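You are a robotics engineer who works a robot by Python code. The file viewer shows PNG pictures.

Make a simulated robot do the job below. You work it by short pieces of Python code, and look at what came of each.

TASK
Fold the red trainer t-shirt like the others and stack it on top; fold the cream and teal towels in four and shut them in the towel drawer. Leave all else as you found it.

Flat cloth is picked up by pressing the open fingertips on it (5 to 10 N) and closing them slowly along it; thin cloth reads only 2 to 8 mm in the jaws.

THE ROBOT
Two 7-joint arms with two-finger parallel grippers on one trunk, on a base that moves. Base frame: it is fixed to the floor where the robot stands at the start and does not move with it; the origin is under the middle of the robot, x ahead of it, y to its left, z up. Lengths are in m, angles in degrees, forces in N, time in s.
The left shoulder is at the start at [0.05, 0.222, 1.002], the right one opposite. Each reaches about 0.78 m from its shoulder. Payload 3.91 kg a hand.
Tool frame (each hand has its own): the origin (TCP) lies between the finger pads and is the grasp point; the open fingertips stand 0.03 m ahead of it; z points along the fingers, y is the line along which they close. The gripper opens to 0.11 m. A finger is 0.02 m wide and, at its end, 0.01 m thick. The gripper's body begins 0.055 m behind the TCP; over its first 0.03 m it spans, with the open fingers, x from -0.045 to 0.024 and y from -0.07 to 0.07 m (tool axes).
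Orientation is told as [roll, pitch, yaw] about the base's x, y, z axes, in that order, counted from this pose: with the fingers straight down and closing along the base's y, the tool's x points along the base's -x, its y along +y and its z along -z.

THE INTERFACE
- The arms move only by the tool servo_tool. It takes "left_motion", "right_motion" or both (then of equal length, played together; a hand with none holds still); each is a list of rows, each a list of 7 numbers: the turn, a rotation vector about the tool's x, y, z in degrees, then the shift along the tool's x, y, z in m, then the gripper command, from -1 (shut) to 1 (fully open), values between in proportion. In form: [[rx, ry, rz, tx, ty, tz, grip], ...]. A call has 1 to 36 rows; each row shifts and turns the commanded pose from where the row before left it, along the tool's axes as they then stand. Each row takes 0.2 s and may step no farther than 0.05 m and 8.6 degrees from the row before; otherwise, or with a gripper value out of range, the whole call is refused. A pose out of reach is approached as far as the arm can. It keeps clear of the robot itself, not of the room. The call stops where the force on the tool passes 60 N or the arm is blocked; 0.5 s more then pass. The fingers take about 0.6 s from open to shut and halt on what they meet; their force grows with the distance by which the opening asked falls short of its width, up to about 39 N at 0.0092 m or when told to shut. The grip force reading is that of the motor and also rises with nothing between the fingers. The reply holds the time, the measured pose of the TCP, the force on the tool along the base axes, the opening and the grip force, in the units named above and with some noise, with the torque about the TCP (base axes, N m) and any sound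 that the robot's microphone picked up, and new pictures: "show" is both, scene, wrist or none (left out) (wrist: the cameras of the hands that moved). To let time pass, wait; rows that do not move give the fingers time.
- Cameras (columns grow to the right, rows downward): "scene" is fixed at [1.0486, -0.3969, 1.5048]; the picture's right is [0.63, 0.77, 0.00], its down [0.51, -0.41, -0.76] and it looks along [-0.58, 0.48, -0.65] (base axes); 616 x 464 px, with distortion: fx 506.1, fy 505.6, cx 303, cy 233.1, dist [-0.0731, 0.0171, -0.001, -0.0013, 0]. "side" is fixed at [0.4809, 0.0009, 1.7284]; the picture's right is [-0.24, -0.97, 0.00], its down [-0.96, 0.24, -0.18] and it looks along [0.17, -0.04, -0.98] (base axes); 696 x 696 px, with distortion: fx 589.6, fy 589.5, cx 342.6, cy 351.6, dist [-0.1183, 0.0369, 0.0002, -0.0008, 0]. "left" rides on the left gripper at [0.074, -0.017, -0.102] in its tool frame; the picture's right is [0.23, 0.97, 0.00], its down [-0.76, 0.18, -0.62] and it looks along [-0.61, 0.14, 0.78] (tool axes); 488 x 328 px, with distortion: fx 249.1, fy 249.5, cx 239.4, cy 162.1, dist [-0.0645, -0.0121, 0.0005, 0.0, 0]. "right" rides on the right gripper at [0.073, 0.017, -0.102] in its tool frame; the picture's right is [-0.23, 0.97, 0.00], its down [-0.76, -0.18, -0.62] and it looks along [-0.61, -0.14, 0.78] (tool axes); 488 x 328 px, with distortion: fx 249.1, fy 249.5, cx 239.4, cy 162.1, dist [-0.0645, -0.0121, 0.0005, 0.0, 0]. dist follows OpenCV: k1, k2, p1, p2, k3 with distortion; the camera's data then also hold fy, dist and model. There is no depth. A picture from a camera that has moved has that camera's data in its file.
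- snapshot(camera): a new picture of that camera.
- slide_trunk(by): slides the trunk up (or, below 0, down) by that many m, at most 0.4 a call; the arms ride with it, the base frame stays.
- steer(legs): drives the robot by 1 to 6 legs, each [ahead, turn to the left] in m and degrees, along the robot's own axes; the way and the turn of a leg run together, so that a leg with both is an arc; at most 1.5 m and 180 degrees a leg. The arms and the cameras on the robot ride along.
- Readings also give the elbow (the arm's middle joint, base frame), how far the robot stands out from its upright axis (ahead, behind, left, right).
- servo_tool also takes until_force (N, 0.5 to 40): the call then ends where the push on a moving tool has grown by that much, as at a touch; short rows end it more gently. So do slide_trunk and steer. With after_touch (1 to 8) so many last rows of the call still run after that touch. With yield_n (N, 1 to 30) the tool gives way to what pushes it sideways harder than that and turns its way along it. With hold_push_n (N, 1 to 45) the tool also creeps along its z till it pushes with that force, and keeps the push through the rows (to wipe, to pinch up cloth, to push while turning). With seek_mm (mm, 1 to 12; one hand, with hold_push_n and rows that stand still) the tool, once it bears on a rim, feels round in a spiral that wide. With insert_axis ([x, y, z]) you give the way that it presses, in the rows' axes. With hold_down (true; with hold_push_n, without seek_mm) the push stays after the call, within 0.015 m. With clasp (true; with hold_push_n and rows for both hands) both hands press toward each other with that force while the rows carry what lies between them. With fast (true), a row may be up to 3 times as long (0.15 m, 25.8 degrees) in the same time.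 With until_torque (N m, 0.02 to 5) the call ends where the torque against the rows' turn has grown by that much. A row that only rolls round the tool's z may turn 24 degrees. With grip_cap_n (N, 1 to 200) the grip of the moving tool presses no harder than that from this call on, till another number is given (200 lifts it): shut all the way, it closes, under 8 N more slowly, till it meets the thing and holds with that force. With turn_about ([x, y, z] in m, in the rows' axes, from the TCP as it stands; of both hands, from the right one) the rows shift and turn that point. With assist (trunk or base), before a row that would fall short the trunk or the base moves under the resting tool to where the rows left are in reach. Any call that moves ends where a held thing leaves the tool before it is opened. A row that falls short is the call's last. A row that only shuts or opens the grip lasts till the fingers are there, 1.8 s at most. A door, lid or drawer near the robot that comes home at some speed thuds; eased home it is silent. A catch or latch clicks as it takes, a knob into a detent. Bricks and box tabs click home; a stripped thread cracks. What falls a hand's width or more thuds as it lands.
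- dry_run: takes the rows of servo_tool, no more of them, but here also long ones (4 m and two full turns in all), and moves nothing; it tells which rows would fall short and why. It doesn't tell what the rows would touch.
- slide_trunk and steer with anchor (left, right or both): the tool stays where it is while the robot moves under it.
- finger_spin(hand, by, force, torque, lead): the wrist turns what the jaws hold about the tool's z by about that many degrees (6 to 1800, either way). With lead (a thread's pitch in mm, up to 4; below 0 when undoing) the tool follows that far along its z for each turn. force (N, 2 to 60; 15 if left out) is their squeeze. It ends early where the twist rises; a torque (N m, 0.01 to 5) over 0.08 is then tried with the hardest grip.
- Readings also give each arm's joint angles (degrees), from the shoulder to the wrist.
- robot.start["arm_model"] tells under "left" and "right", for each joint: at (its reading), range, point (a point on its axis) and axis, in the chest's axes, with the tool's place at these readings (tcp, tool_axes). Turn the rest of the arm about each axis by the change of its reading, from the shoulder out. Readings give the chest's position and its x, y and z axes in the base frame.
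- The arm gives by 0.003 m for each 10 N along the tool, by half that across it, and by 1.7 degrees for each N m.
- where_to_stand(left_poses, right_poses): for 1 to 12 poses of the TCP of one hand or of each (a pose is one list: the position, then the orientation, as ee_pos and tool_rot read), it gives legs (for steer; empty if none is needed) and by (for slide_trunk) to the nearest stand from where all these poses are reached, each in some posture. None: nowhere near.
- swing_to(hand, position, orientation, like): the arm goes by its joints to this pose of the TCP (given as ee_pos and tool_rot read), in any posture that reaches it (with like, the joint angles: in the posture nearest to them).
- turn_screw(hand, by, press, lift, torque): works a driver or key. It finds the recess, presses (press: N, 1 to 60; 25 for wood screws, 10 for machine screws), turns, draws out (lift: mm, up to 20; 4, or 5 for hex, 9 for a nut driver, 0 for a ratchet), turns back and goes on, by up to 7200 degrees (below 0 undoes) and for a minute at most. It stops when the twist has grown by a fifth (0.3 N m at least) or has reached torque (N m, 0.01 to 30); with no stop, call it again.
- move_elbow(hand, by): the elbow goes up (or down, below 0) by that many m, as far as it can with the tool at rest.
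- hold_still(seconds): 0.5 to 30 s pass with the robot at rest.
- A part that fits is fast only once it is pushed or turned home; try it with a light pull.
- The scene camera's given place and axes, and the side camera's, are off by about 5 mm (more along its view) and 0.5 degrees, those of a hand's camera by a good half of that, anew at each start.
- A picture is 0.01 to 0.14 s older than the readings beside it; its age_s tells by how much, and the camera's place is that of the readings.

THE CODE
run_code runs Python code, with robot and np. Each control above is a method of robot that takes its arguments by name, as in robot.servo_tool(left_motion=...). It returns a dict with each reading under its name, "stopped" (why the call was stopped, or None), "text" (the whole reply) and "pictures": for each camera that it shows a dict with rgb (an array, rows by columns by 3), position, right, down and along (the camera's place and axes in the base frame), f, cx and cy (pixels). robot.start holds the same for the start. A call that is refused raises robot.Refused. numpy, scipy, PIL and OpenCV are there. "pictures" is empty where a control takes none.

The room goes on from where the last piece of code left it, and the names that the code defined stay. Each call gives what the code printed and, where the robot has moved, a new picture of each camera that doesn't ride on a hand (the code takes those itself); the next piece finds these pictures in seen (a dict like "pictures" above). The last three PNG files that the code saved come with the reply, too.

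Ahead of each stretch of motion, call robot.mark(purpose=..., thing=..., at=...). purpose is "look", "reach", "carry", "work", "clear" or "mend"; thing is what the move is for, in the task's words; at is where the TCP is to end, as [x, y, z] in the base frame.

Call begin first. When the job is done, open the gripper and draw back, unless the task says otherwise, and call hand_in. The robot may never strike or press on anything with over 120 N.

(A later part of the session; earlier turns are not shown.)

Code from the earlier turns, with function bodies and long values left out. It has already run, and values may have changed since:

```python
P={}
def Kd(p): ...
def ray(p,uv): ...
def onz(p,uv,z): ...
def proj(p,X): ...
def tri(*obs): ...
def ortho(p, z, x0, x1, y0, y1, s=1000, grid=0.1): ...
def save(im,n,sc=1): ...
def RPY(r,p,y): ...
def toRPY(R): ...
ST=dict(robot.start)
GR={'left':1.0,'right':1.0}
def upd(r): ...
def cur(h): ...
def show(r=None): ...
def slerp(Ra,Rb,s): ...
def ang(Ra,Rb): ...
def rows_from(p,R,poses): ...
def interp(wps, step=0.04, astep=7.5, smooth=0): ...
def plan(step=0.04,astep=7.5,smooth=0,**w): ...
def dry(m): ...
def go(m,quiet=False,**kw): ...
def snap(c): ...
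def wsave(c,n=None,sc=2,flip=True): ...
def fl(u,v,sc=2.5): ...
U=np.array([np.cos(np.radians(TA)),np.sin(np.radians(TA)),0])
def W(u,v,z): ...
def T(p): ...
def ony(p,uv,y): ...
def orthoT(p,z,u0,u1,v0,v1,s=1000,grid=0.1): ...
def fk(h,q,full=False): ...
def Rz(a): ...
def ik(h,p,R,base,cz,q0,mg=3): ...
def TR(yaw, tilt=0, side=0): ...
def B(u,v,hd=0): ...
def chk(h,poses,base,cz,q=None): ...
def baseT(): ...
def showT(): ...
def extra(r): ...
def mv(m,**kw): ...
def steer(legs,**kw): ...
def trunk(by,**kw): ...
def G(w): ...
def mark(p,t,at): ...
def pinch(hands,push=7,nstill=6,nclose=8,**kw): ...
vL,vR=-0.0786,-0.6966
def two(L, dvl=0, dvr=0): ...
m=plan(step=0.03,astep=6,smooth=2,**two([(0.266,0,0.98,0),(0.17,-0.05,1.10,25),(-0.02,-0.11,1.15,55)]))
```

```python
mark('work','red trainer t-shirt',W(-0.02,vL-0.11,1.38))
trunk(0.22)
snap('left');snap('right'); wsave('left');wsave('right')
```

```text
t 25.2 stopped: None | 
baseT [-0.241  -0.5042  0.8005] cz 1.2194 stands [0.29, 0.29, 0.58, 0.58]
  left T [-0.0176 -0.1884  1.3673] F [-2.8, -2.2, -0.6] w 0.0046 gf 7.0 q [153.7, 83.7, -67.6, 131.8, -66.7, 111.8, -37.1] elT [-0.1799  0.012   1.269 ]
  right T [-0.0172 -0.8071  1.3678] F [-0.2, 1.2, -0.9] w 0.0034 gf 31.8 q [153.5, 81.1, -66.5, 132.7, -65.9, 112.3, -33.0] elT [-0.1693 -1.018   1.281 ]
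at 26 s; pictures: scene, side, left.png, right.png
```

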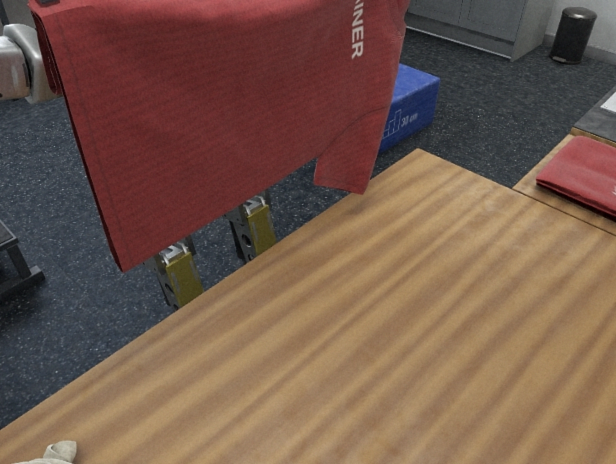

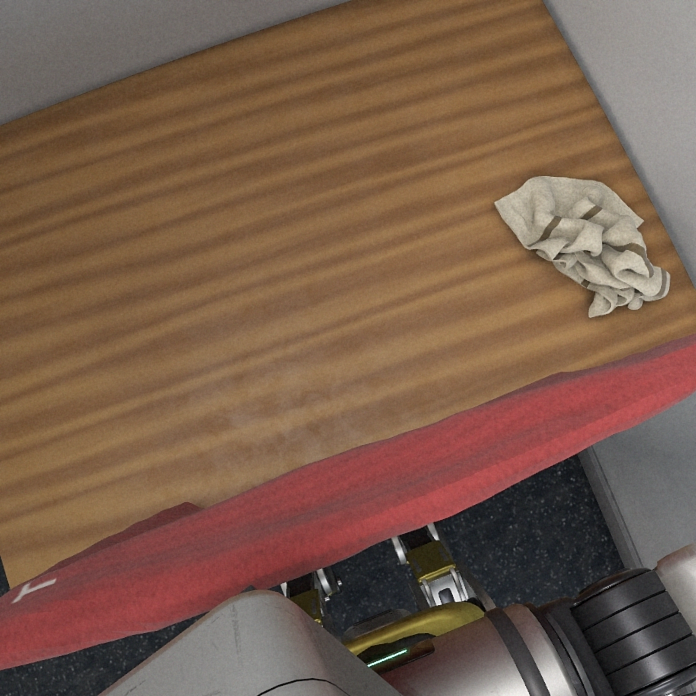

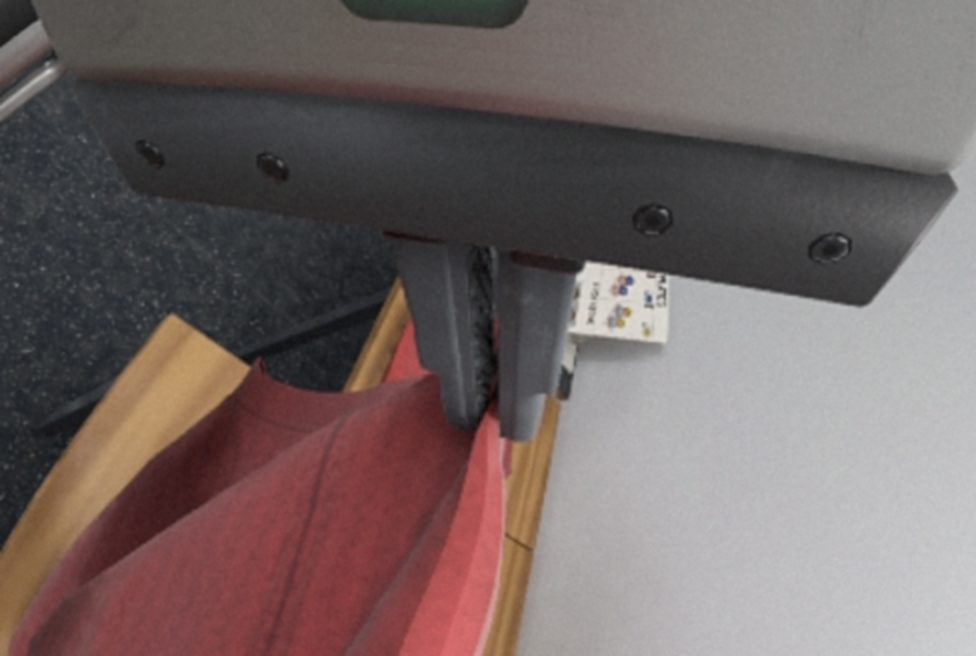

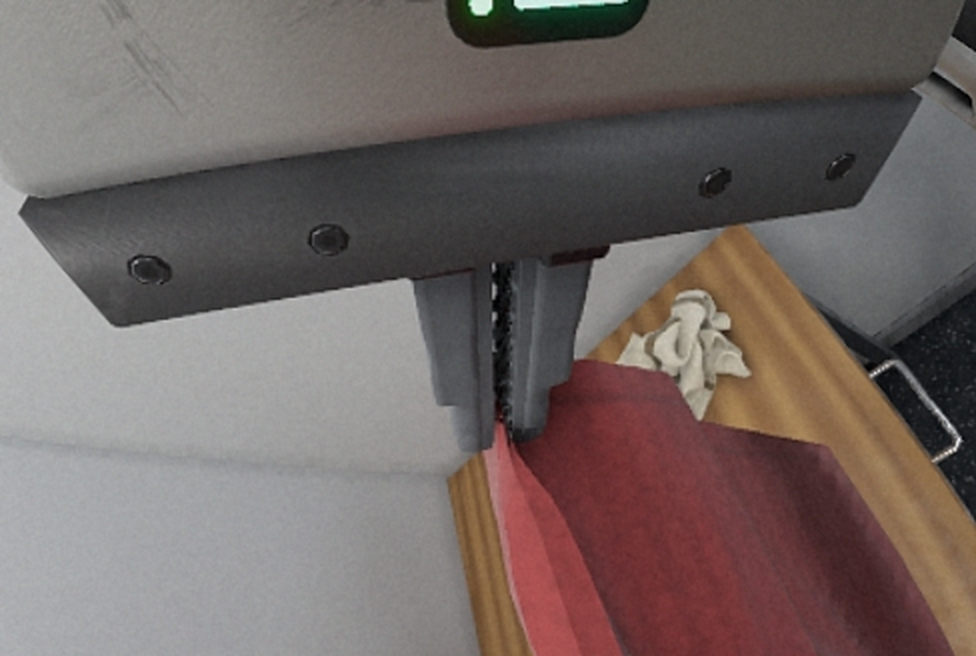

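```python
a=snap('scene');b=snap('side')
X,e=tri((a,(365,194)),(b,(187,503)));print(T(X),e)
X,e=tri((a,(314,184)),(b,(187,503)));print(T(X),e)
X,e=tri((a,(123,272)),(P['right'],fl(828,447,2)));print('hem corner',T(X),e)
def onu(p,uv,u):
    v=ray(p,uv);o=p['position'];t=(u-T(o)[0])/(v@U);return T(o+v*t)
for u in(-0.02,0,0.02,0.04): print(u,onu(a,(365,194),u),onu(a,(314,184),u))
save(np.ascontiguousarray(a['rgb'][0:260,250:480]),'z.png',4)
```

```text
[ 0.0652 -0.3168  0.8786] [0.0049, 0.0049]
[ 0.0337 -0.3703  0.9304] [0.0438, 0.0438]
hem corner [ 0.0272 -0.8305  0.9971] [0.003, 0.003]
-0.02 [-0.02   -0.1869  0.7668] [-0.02   -0.3739  0.8924]
0 [ 0.     -0.2155  0.7922] [ 0.     -0.396   0.9135]
0.02 [ 0.02   -0.244   0.8177] [ 0.02   -0.4181  0.9346]
0.04 [ 0.04   -0.2725  0.8431] [ 0.04   -0.4402  0.9557]
at 26 s; pictures: z.png
```

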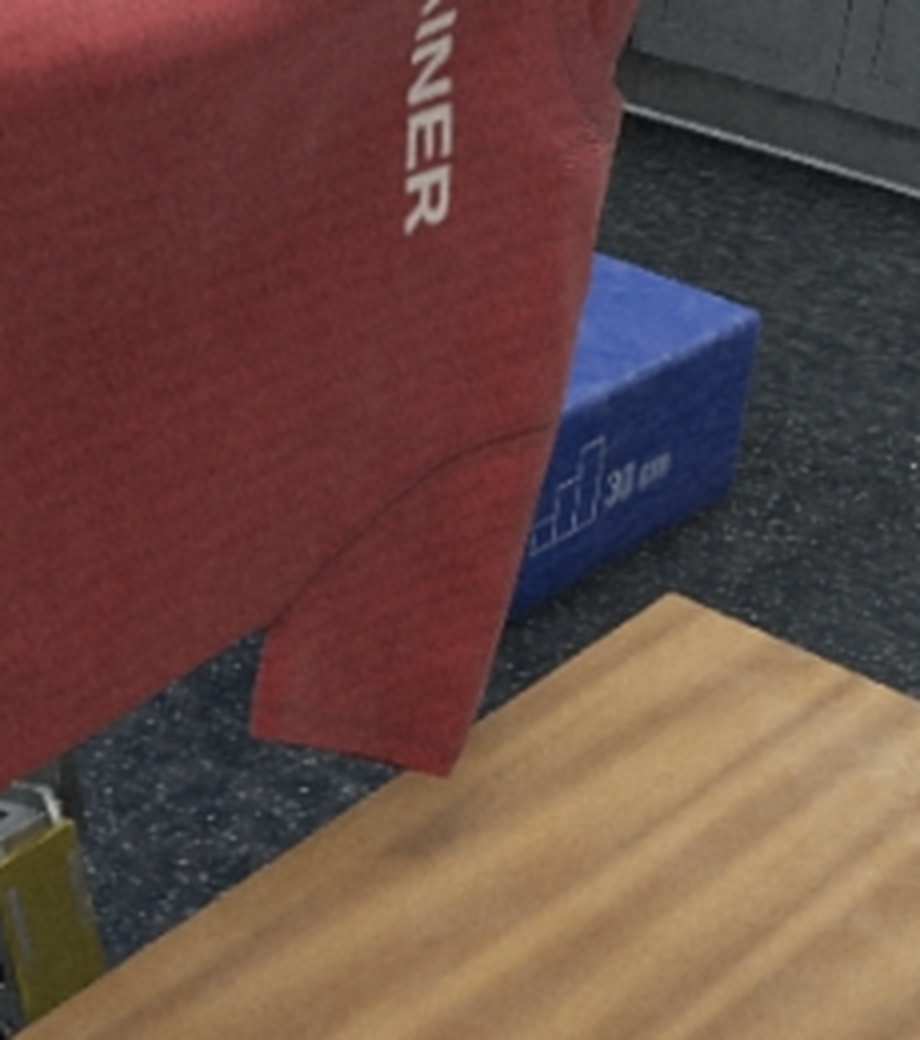

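```python
mark('work','red trainer t-shirt',W(-0.12,vL-0.11,1.15))
steer([[-0.10,0]])
trunk(-0.22)
```

```text
t 27.4 stopped: None | 
baseT [-0.3404 -0.5048  0.2005] cz 1.2193 stands [0.29, 0.29, 0.58, 0.58]
  left T [-0.1181 -0.1887  1.3681] F [-1.2, -3.1, -0.4] w 0.0046 gf 6.7 q [153.7, 83.5, -67.6, 131.6, -66.8, 111.9, -37.1] elT [-0.2787  0.011   1.269 ]
  right T [-0.1176 -0.8076  1.3687] F [1.8, 1.2, -0.3] w 0.0034 gf 32.1 q [153.5, 80.9, -66.4, 132.5, -65.9, 112.4, -33.0] elT [-0.268  -1.0179  1.281 ]
t 30.8 stopped: None | 
baseT [-0.3408 -0.5048  0.2005] cz 0.9992 stands [0.29, 0.29, 0.58, 0.58]
  left T [-0.1178 -0.1893  1.1488] F [-2.7, -2.6, 1.3] w 0.0046 gf 6.5 q [153.5, 83.3, -67.4, 131.5, -66.8, 111.9, -37.0] elT [-0.2787  0.011   1.05  ]
  right T [-0.1174 -0.807   1.1494] F [0.0, 1.2, 0.0] w 0.0034 gf 31.8 q [153.7, 80.7, -66.7, 132.4, -65.9, 112.5, -32.9] elT [-0.269  -1.0178  1.062 ]
at 31 s; pictures: scene, side
```

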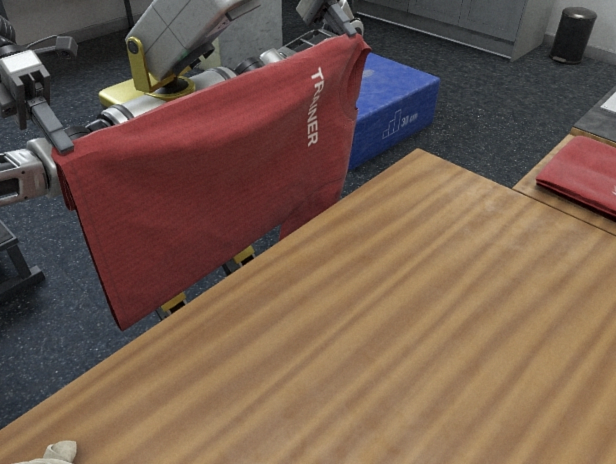

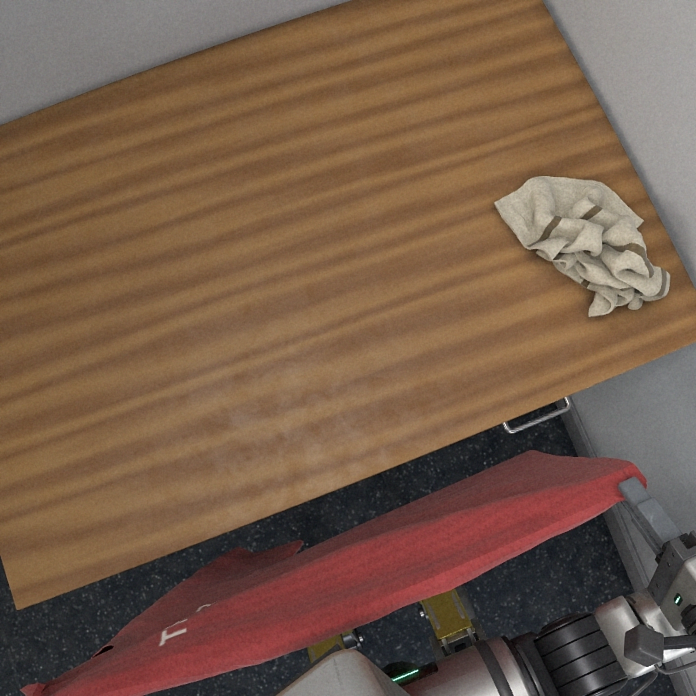

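```python
mark('work','red trainer t-shirt',W(0.49,vL-0.09,0.87))
steer([[0.115,0]])
m=plan(step=0.025,astep=6,smooth=2,**two([(0.20,-0.10,1.07,40),(0.40,-0.09,0.93,33),(0.46,-0.09,0.885,32),(0.49,-0.09,0.872,32)]))
print(len(m['left_motion'])); r=dry(m)
if 'every row is in reach' in r['text']:
    mv(m,show='wrist'); wsave('left');wsave('right')
```

```text
t 32.5 stopped: None | 
baseT [-0.2289 -0.5021  0.4005] cz 0.9992 stands [0.29, 0.29, 0.58, 0.58]
  left T [-0.0046 -0.1883  1.1481] F [-2.8, -1.2, -2.1] w 0.0046 gf 6.7 q [153.5, 83.4, -67.4, 131.6, -66.7, 111.9, -37.0] elT [-0.1669  0.0114  1.05  ]
  right T [-0.003  -0.806   1.1488] F [0.7, 1.5, 0.2] w 0.0034 gf 31.5 q [153.7, 80.7, -66.7, 132.5, -65.8, 112.4, -32.9] elT [-0.1541 -1.0168  1.062 ]
24
every row is in reach
t 38.1 stopped: None | left joints allow a turn about the tool's z of: [80.0, -260.0] | right joints allow a turn about the tool's z of: [250.0, -90.0]
baseT [-0.2285 -0.5021  0.4005] cz 0.9984 stands [0.75, 0.29, 0.38, 0.37]
  left T [ 0.49   -0.1688  0.8721] F [-1.9, -1.5, 0.8] w 0.0046 gf 6.9 q [94.0, 22.0, -92.6, 22.4, -87.2, 60.9, -90.2] elT [ 0.1019 -0.1878  1.017 ]
  right T [ 0.4905 -0.7867  0.8726] F [0.6, 0.3, 0.9] w 0.0034 gf 31.2 q [94.5, 23.0, -93.5, 33.8, -92.9, 61.2, -77.4] elT [ 0.1035 -0.8227  1.019 ]
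at 38 s; pictures: scene, side, left.png, right.png
```

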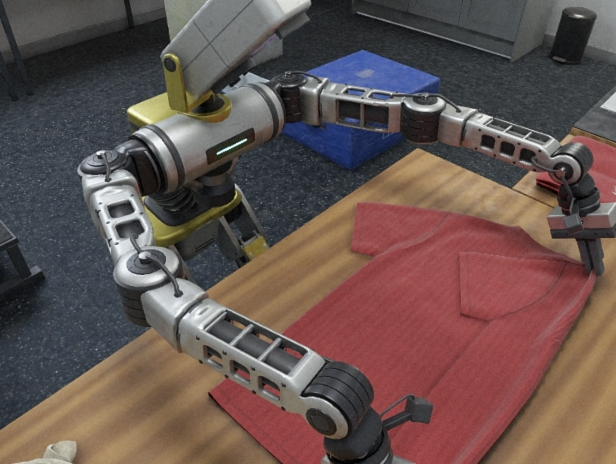

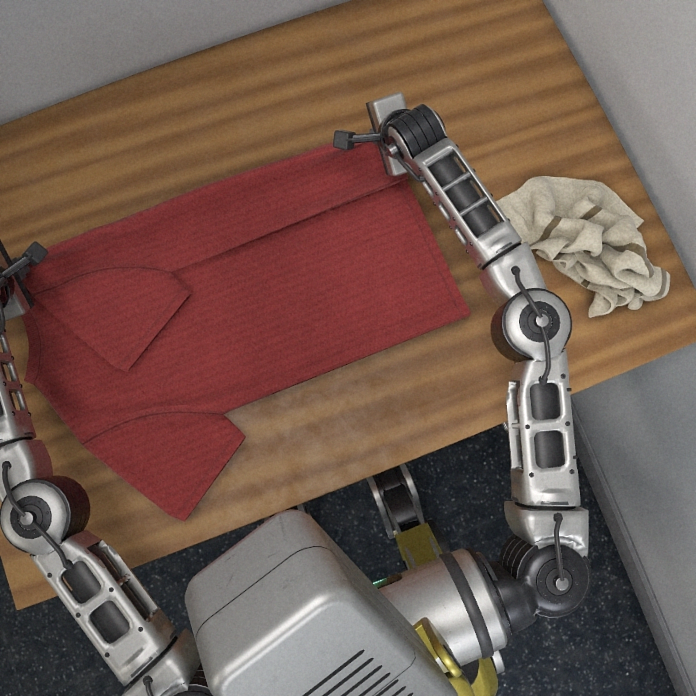

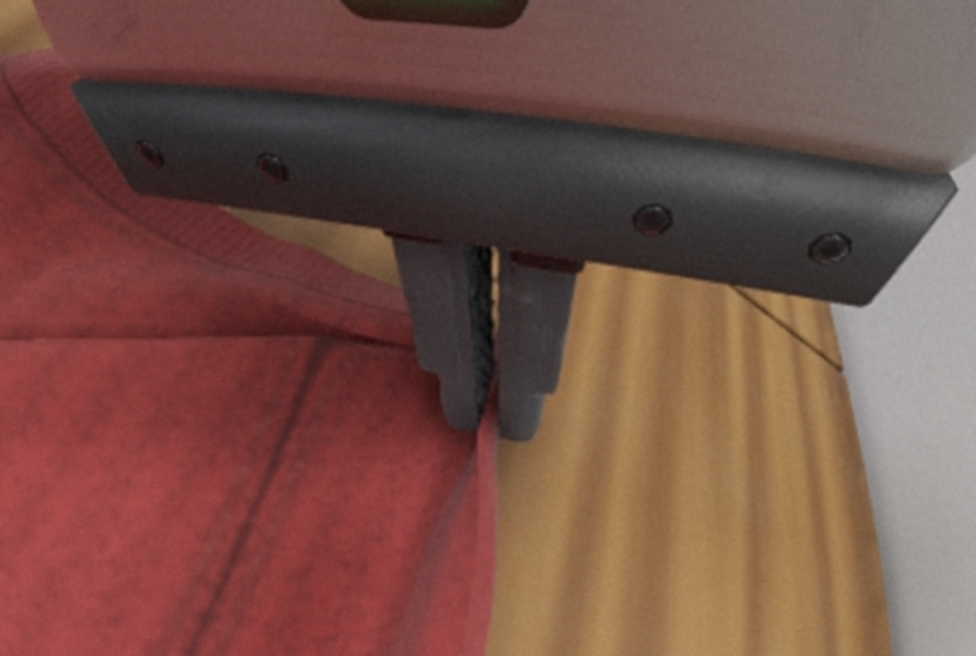

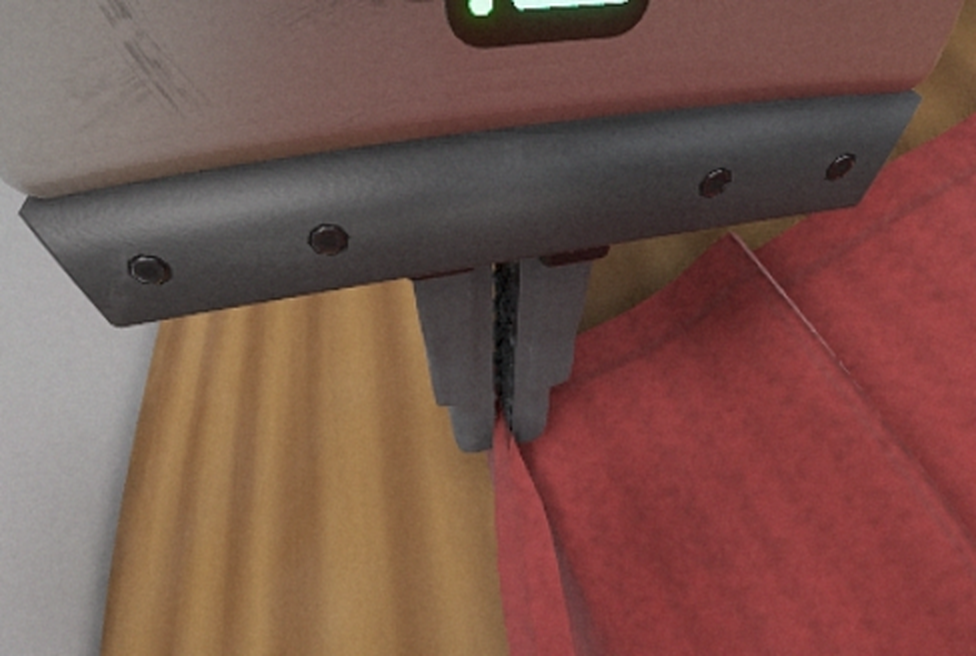

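```python
b=snap('side'); save(orthoT(b,0.824,-0.05,0.7,-1.0,0.0,s=1200,grid=0.05),'o1.png')
```

```text
at 39 s; pictures: o1.png
```

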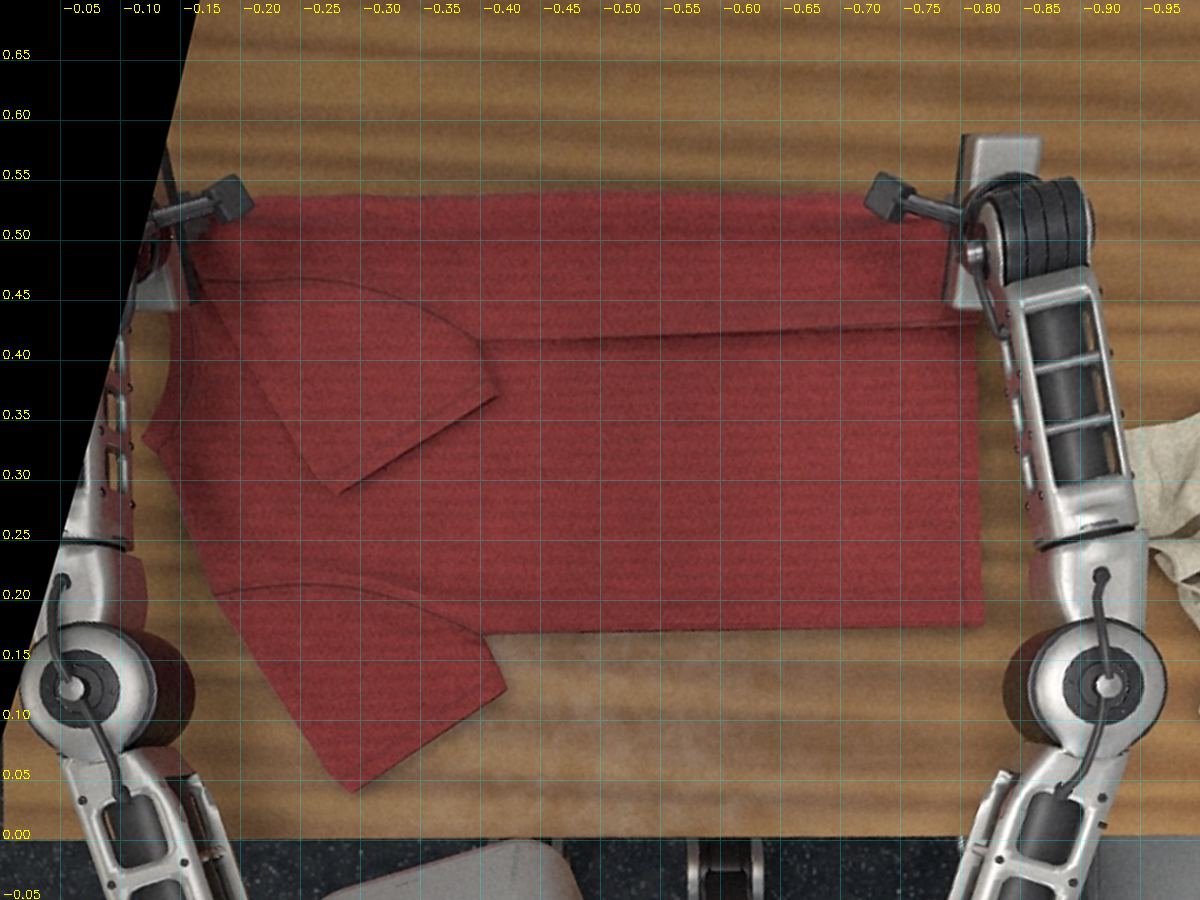

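```python
g=G(0.04)
m=plan(step=0.04,astep=7,**two([(0.49,-0.09,0.875,32,G(0.015)),(0.49,-0.09,0.879,32,G(0.03)),(0.488,-0.09,0.90,32,g),(0.47,-0.09,0.935,30,g)]))
m2=plan(step=0.045,astep=7,left=[(W(0.49,vL-0.09,0.875),TR(90,32),G(0.015)),(W(0.49,vL-0.09,0.879),TR(90,32),G(0.03)),(W(0.488,vL-0.09,0.90),TR(90,32),g),(W(0.46,vL-0.09,0.94),TR(90,28),g),(W(0.10,-0.298,0.93),TR(90),g),(W(0.08,-0.298,0.89),TR(90),g)],
 right=[(W(0.49,vR-0.09,0.875),TR(-90,32),G(0.015)),(W(0.49,vR-0.09,0.879),TR(-90,32),G(0.03)),(W(0.488,vR-0.09,0.90),TR(-90,32),g),(W(0.46,vR-0.09,0.94),TR(-90,28),g),(W(0.225,-0.796,0.93),TR(-90),g),(W(0.213,-0.796,0.89),TR(-90),g)])
r=dry(m2)
if 'every row is in reach' in r['text']:
    mark('reach','red trainer t-shirt',W(0.08,-0.298,0.89))
    mv(m2,show='wrist'); wsave('left');wsave('right')
    b=snap('side'); save(orthoT(b,0.826,-0.05,0.7,-1.0,0.0,s=1200,grid=0.05),'o1.png')
```

```text
every row is in reach
t 42.0 stopped: None | left joints allow a turn about the tool's z of: [150.0, -190.0] | right joints allow a turn about the tool's z of: [220.0, -120.0]
baseT [-0.2284 -0.5021  0.4005] cz 0.9993 stands [0.5, 0.29, 0.53, 0.53]
  left T [ 0.08   -0.2994  0.89  ] F [-0.4, -1.6, -0.7] w 0.0405 gf 0.1 q [113.7, 59.8, -97.1, 132.4, -72.6, 92.4, -17.9] elT [-0.0283 -0.0338  1.064 ]
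  right T [ 0.2125 -0.7956  0.8894] F [0.4, 0.3, 1.1] w 0.0405 gf 0.1 q [108.5, 59.2, -98.9, 100.9, -79.8, 95.2, -48.1] elT [-0.0144 -0.9705  1.05  ]
at 42 s; pictures: scene, side, left.png, right.png, o1.png
```

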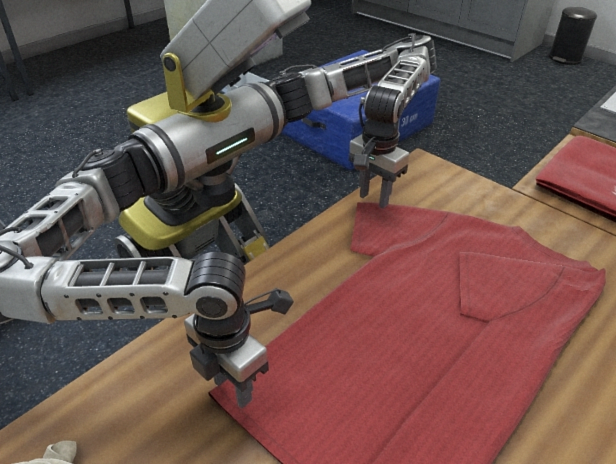

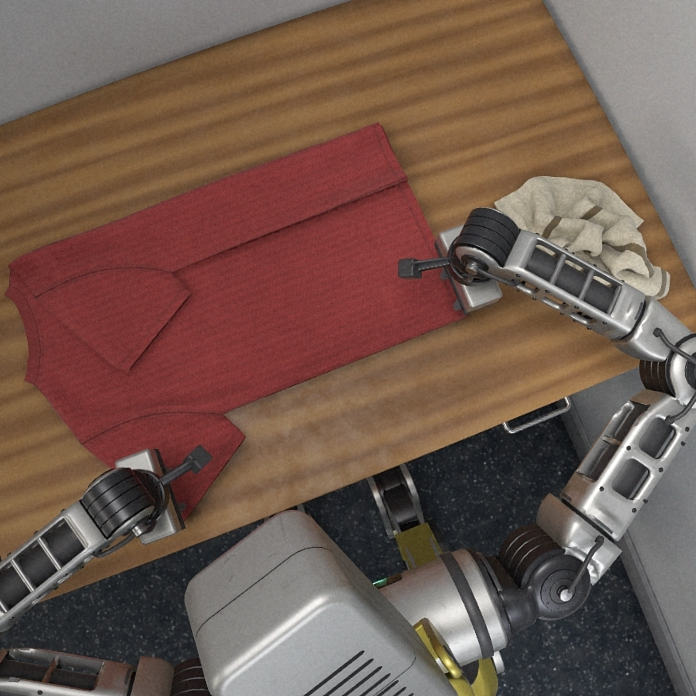

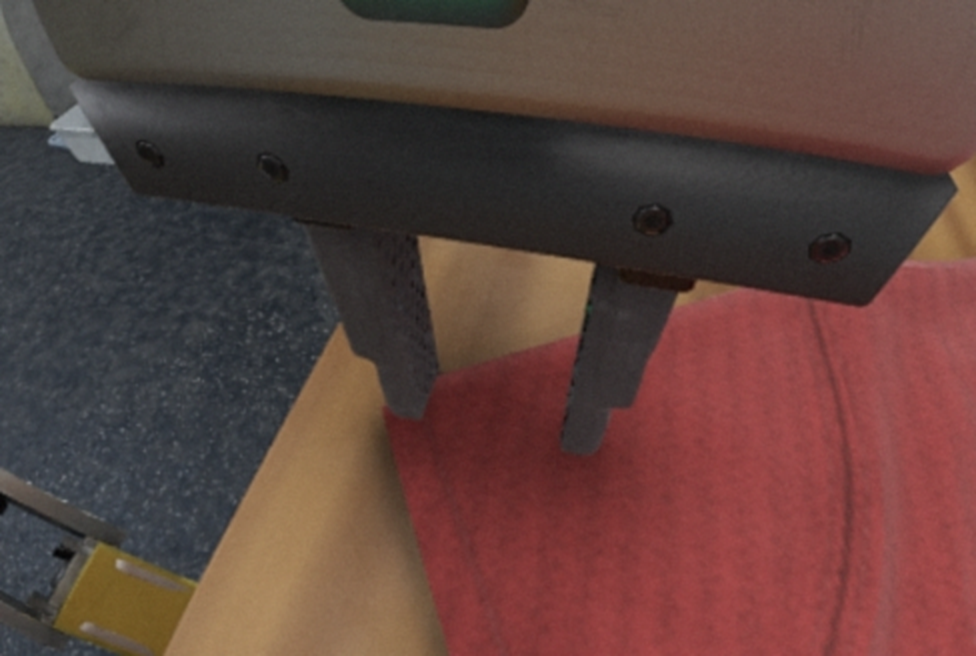

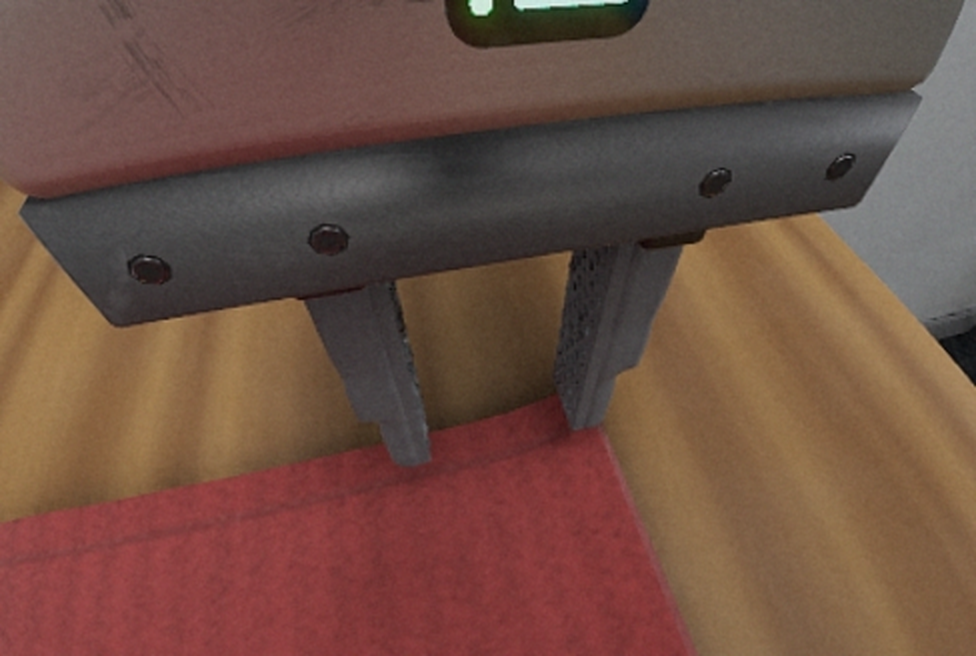

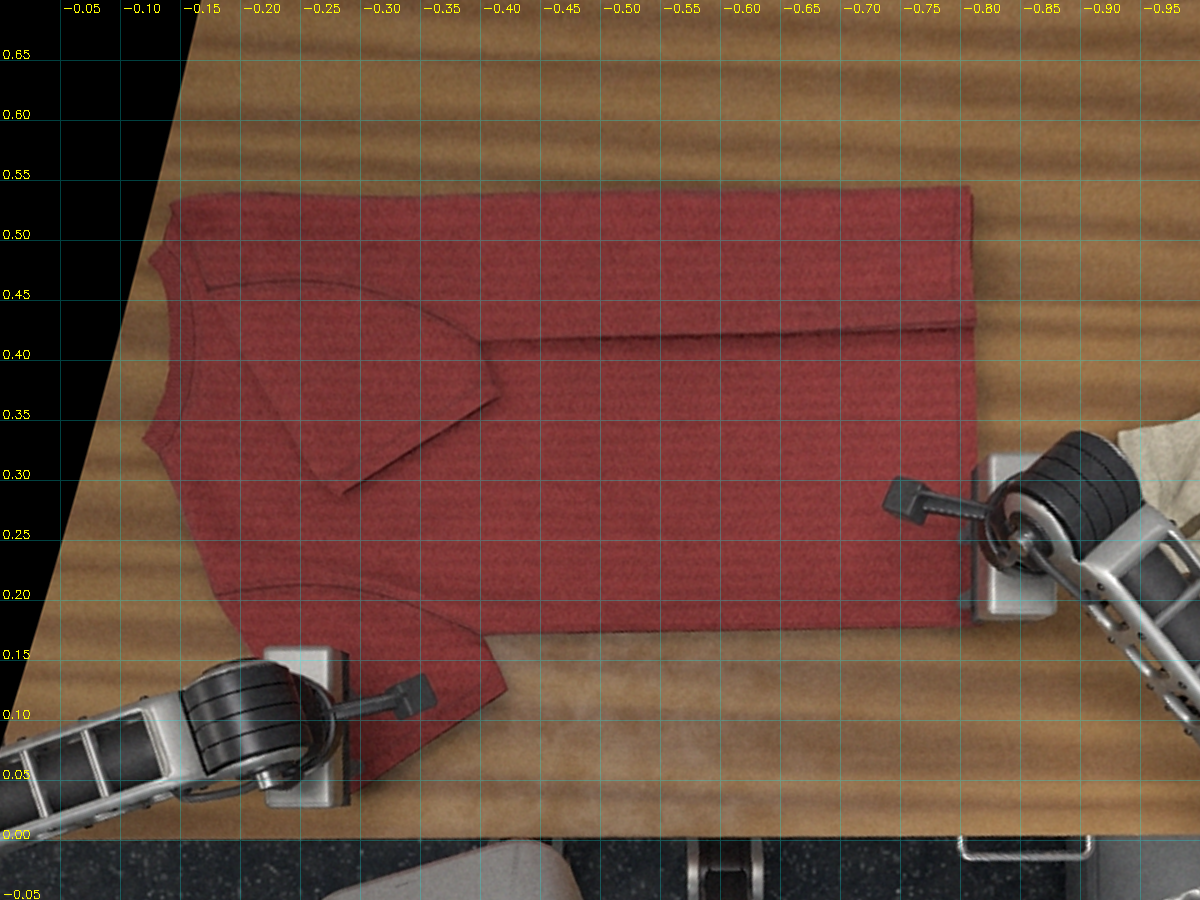

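```python
def pinch2(sh,push=7,nstill=5,nclose=10,**kw):
    # sh: hand -> base-frame shift spread over the closing rows
    m={}
    for h,s in sh.items():
        g0=GR[h]; t=cur(h)[1].T@np.array(s,float)/nclose
        m[h+'_motion']=[[0,0,0,0,0,0,g0]]*nstill+[[0,0,0,*map(float,t),float(g0+(-1-g0)*(i+1)/nclose)] for i in range(nclose)]+[[0,0,0,0,0,0,-1]]*2
    return mv(m,hold_push_n=push,**kw)
mark('reach','red trainer t-shirt',W(0.08,-0.299,0.86))
mv(plan(step=0.02,left=[(W(0.08,-0.299,0.86),TR(90))],right=[(W(0.213,-0.796,0.86),TR(-90))]))
mark('work','red trainer t-shirt',W(0.096,-0.299,0.853))
pinch2({'left':0.016*U,'right':0.016*U},push=6.5,show='wrist'); wsave('left');wsave('right')
```

```text
t 42.8 stopped: None | left joints allow a turn about the tool's z of: [150.0, -190.0] | right joints allow a turn about the tool's z of: [220.0, -120.0]
baseT [-0.2284 -0.5021  0.4005] cz 0.9992 stands [0.5, 0.29, 0.53, 0.54]
  left T [ 0.0807 -0.2994  0.86  ] F [-0.6, -0.7, 0.1] w 0.0405 gf 0.1 q [109.4, 60.4, -99.3, 133.6, -77.7, 89.2, -18.3] elT [-0.0261 -0.0321  1.051 ]
  right T [ 0.2131 -0.7958  0.8594] F [0.0, 1.3, 0.8] w 0.0405 gf 0.0 q [105.0, 59.8, -99.9, 101.6, -81.8, 91.7, -48.7] elT [-0.0146 -0.9725  1.039 ]
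t 46.6 stopped: None | left joints allow a turn about the tool's z of: [150.0, -190.0] | right joints allow a turn about the tool's z of: [220.0, -120.0]
baseT [-0.2285 -0.5021  0.4005] cz 0.9993 stands [0.51, 0.29, 0.53, 0.53]
  left T [ 0.0956 -0.2992  0.8528] F [-3.0, 0.0, 6.5] w 0.0027 gf 7.5 q [107.5, 59.5, -99.6, 130.5, -79.4, 88.1, -20.4] elT [-0.0214 -0.0347  1.046 ]
  right T [ 0.2283 -0.7962  0.8528] F [-2.3, 0.1, 7.3] w 0.0029 gf 6.9 q [103.3, 57.7, -99.7, 97.7, -82.4, 90.5, -50.6] elT [-0.0048 -0.9666  1.036 ]
at 47 s; pictures: scene, side, left.png, right.png
```

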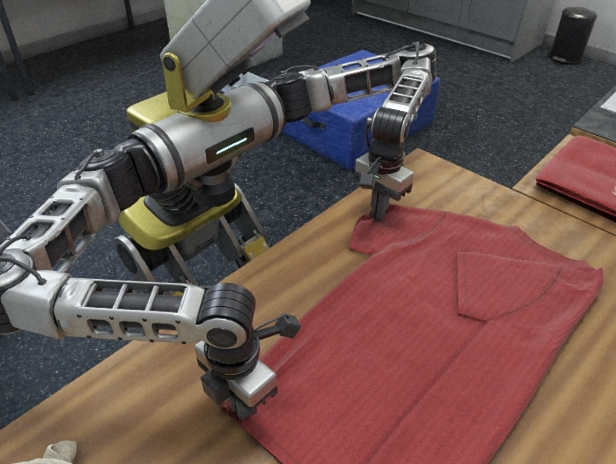

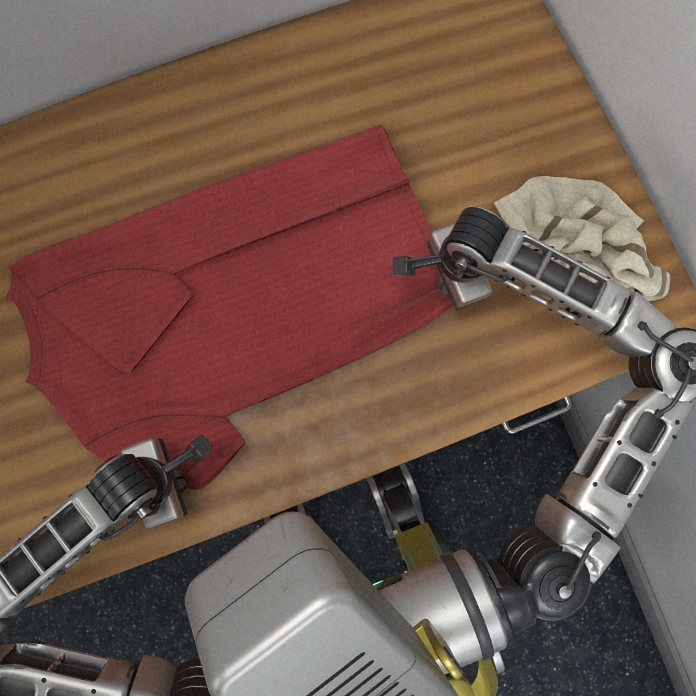

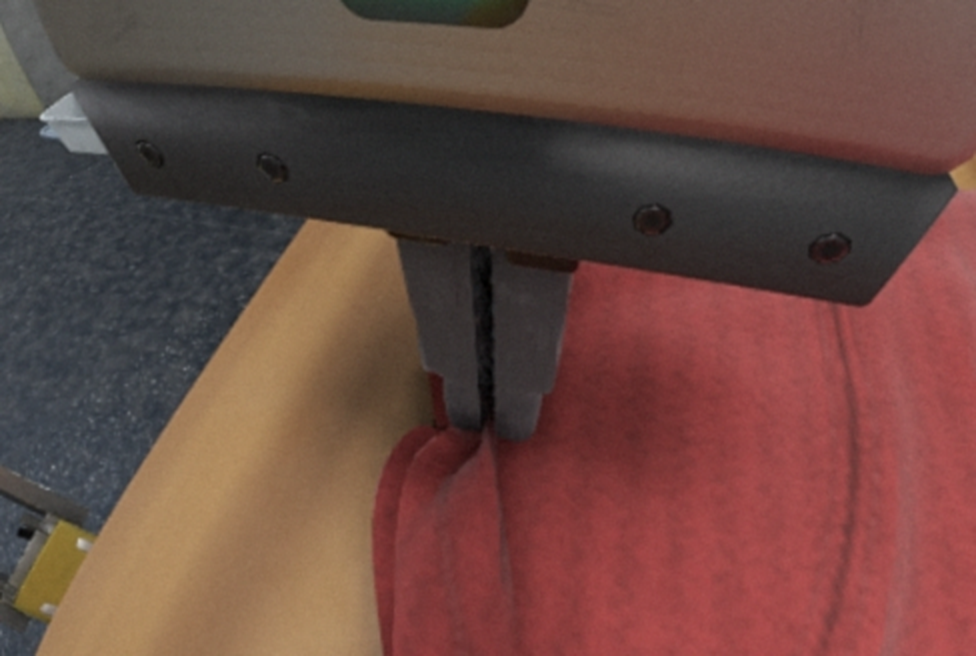

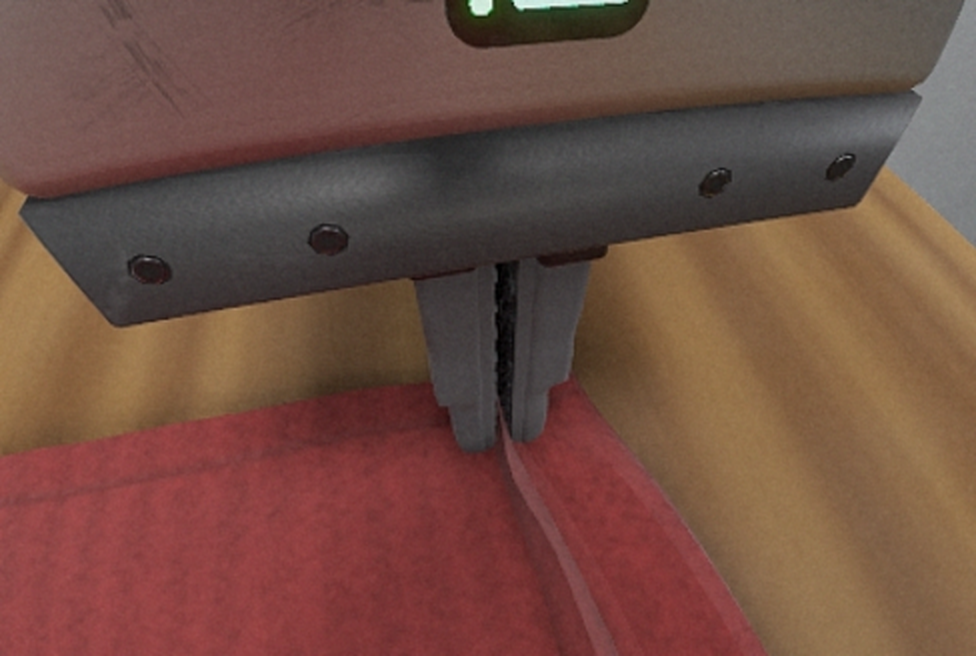

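```python
def arc(p0,p1,h,n,R0_,R1_=None,g=-1,pw=1.0):
    out=[]
    for i in range(1,n+1):
        a=np.pi*i/n; s=(1-np.cos(a))/2
        p=np.array(p0)*(1-s)+np.array(p1)*s; p[2]+=h*np.sin(a)**pw
        out.append((p,R0_ if R1_ is None else slerp(R0_,R1_,s),g))
    return out
L=arc(cur('left')[0],W(0.445,-0.297,0.872),0.135,18,TR(90),TR(90,10))
Rr=arc(cur('right')[0],W(0.325,-0.794,0.866),0.04,18,TR(-90))
m=plan(step=0.05,left=L,right=Rr); r=dry(m)
if 'every row is in reach' in r['text']:
    mark('work','red trainer t-shirt',L[-1][0])
    mv(m,show='wrist'); wsave('left');wsave('right')
    b=snap('side'); save(orthoT(b,0.828,-0.05,0.7,-1.0,0.0,s=1200,grid=0.05),'o1.png')
```

```text
left hand would fall short: row 16, 17 (row 16: the arm is stretched; short by 0.02 m and 0.0 degrees; no clear posture reaches the last pose from here; it does with the base 0.1 m ahead and 0.0 to the left; it does with the tool turned by [4.0, -30.0, 0.0] degrees about the base axes; with assist the robot looks for a place from which the rows are in reach)
at 47 s; pictures: scene, side
```

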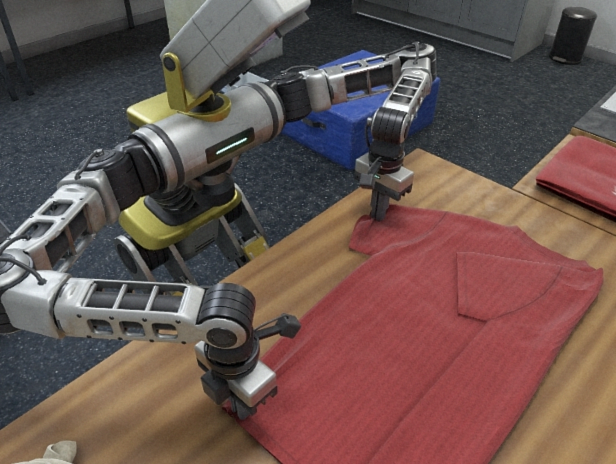

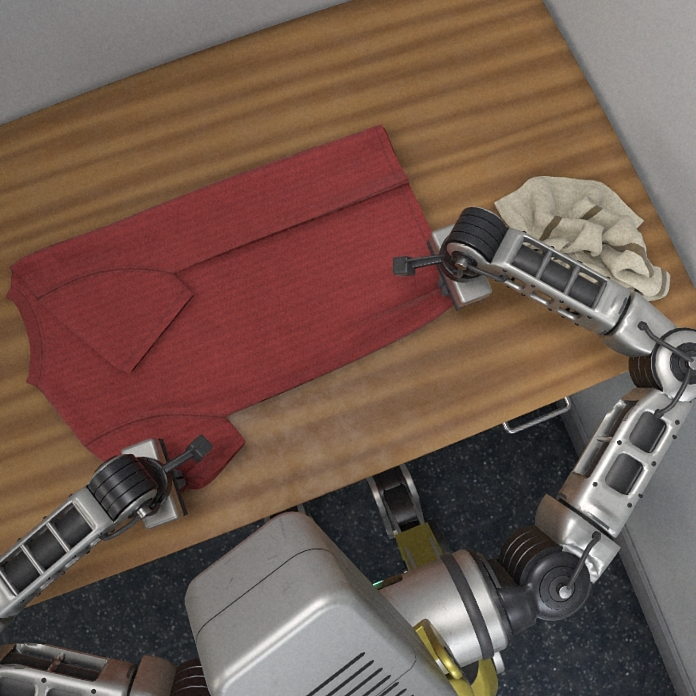

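```python
L=arc(cur('left')[0],W(0.434,-0.297,0.872),0.135,18,TR(90),TR(90,20))
m=plan(step=0.05,left=L,right=Rr); r=dry(m)
if 'every row is in reach' in r['text']:
    mark('work','red trainer t-shirt',L[-1][0])
    mv(m,show='wrist'); wsave('left');wsave('right')
    b=snap('side'); save(orthoT(b,0.828,-0.05,0.7,-1.0,0.0,s=1200,grid=0.05),'o1.png')
```

```text
every row is in reach
t 50.6 stopped: None | left joints allow a turn about the tool's z of: [100.0, -230.0] | right joints allow a turn about the tool's z of: [240.0, -100.0]
baseT [-0.2284 -0.5021  0.4005] cz 0.9989 stands [0.7, 0.29, 0.37, 0.46]
  left T [ 0.4347 -0.2974  0.8697] F [-1.3, -1.7, -0.4] w 0.0025 gf 6.8 q [97.8, 20.7, -97.0, 46.6, -90.6, 74.2, -63.8] elT [ 0.1021 -0.1939  1.035 ]
  right T [ 0.3255 -0.7939  0.8624] F [0.6, 0.7, 1.5] w 0.0027 gf 6.6 q [100.4, 40.4, -97.9, 66.8, -82.6, 92.3, -63.4] elT [ 0.0594 -0.903   1.039 ]
at 51 s; pictures: scene, side, left.png, right.png, o1.png
```

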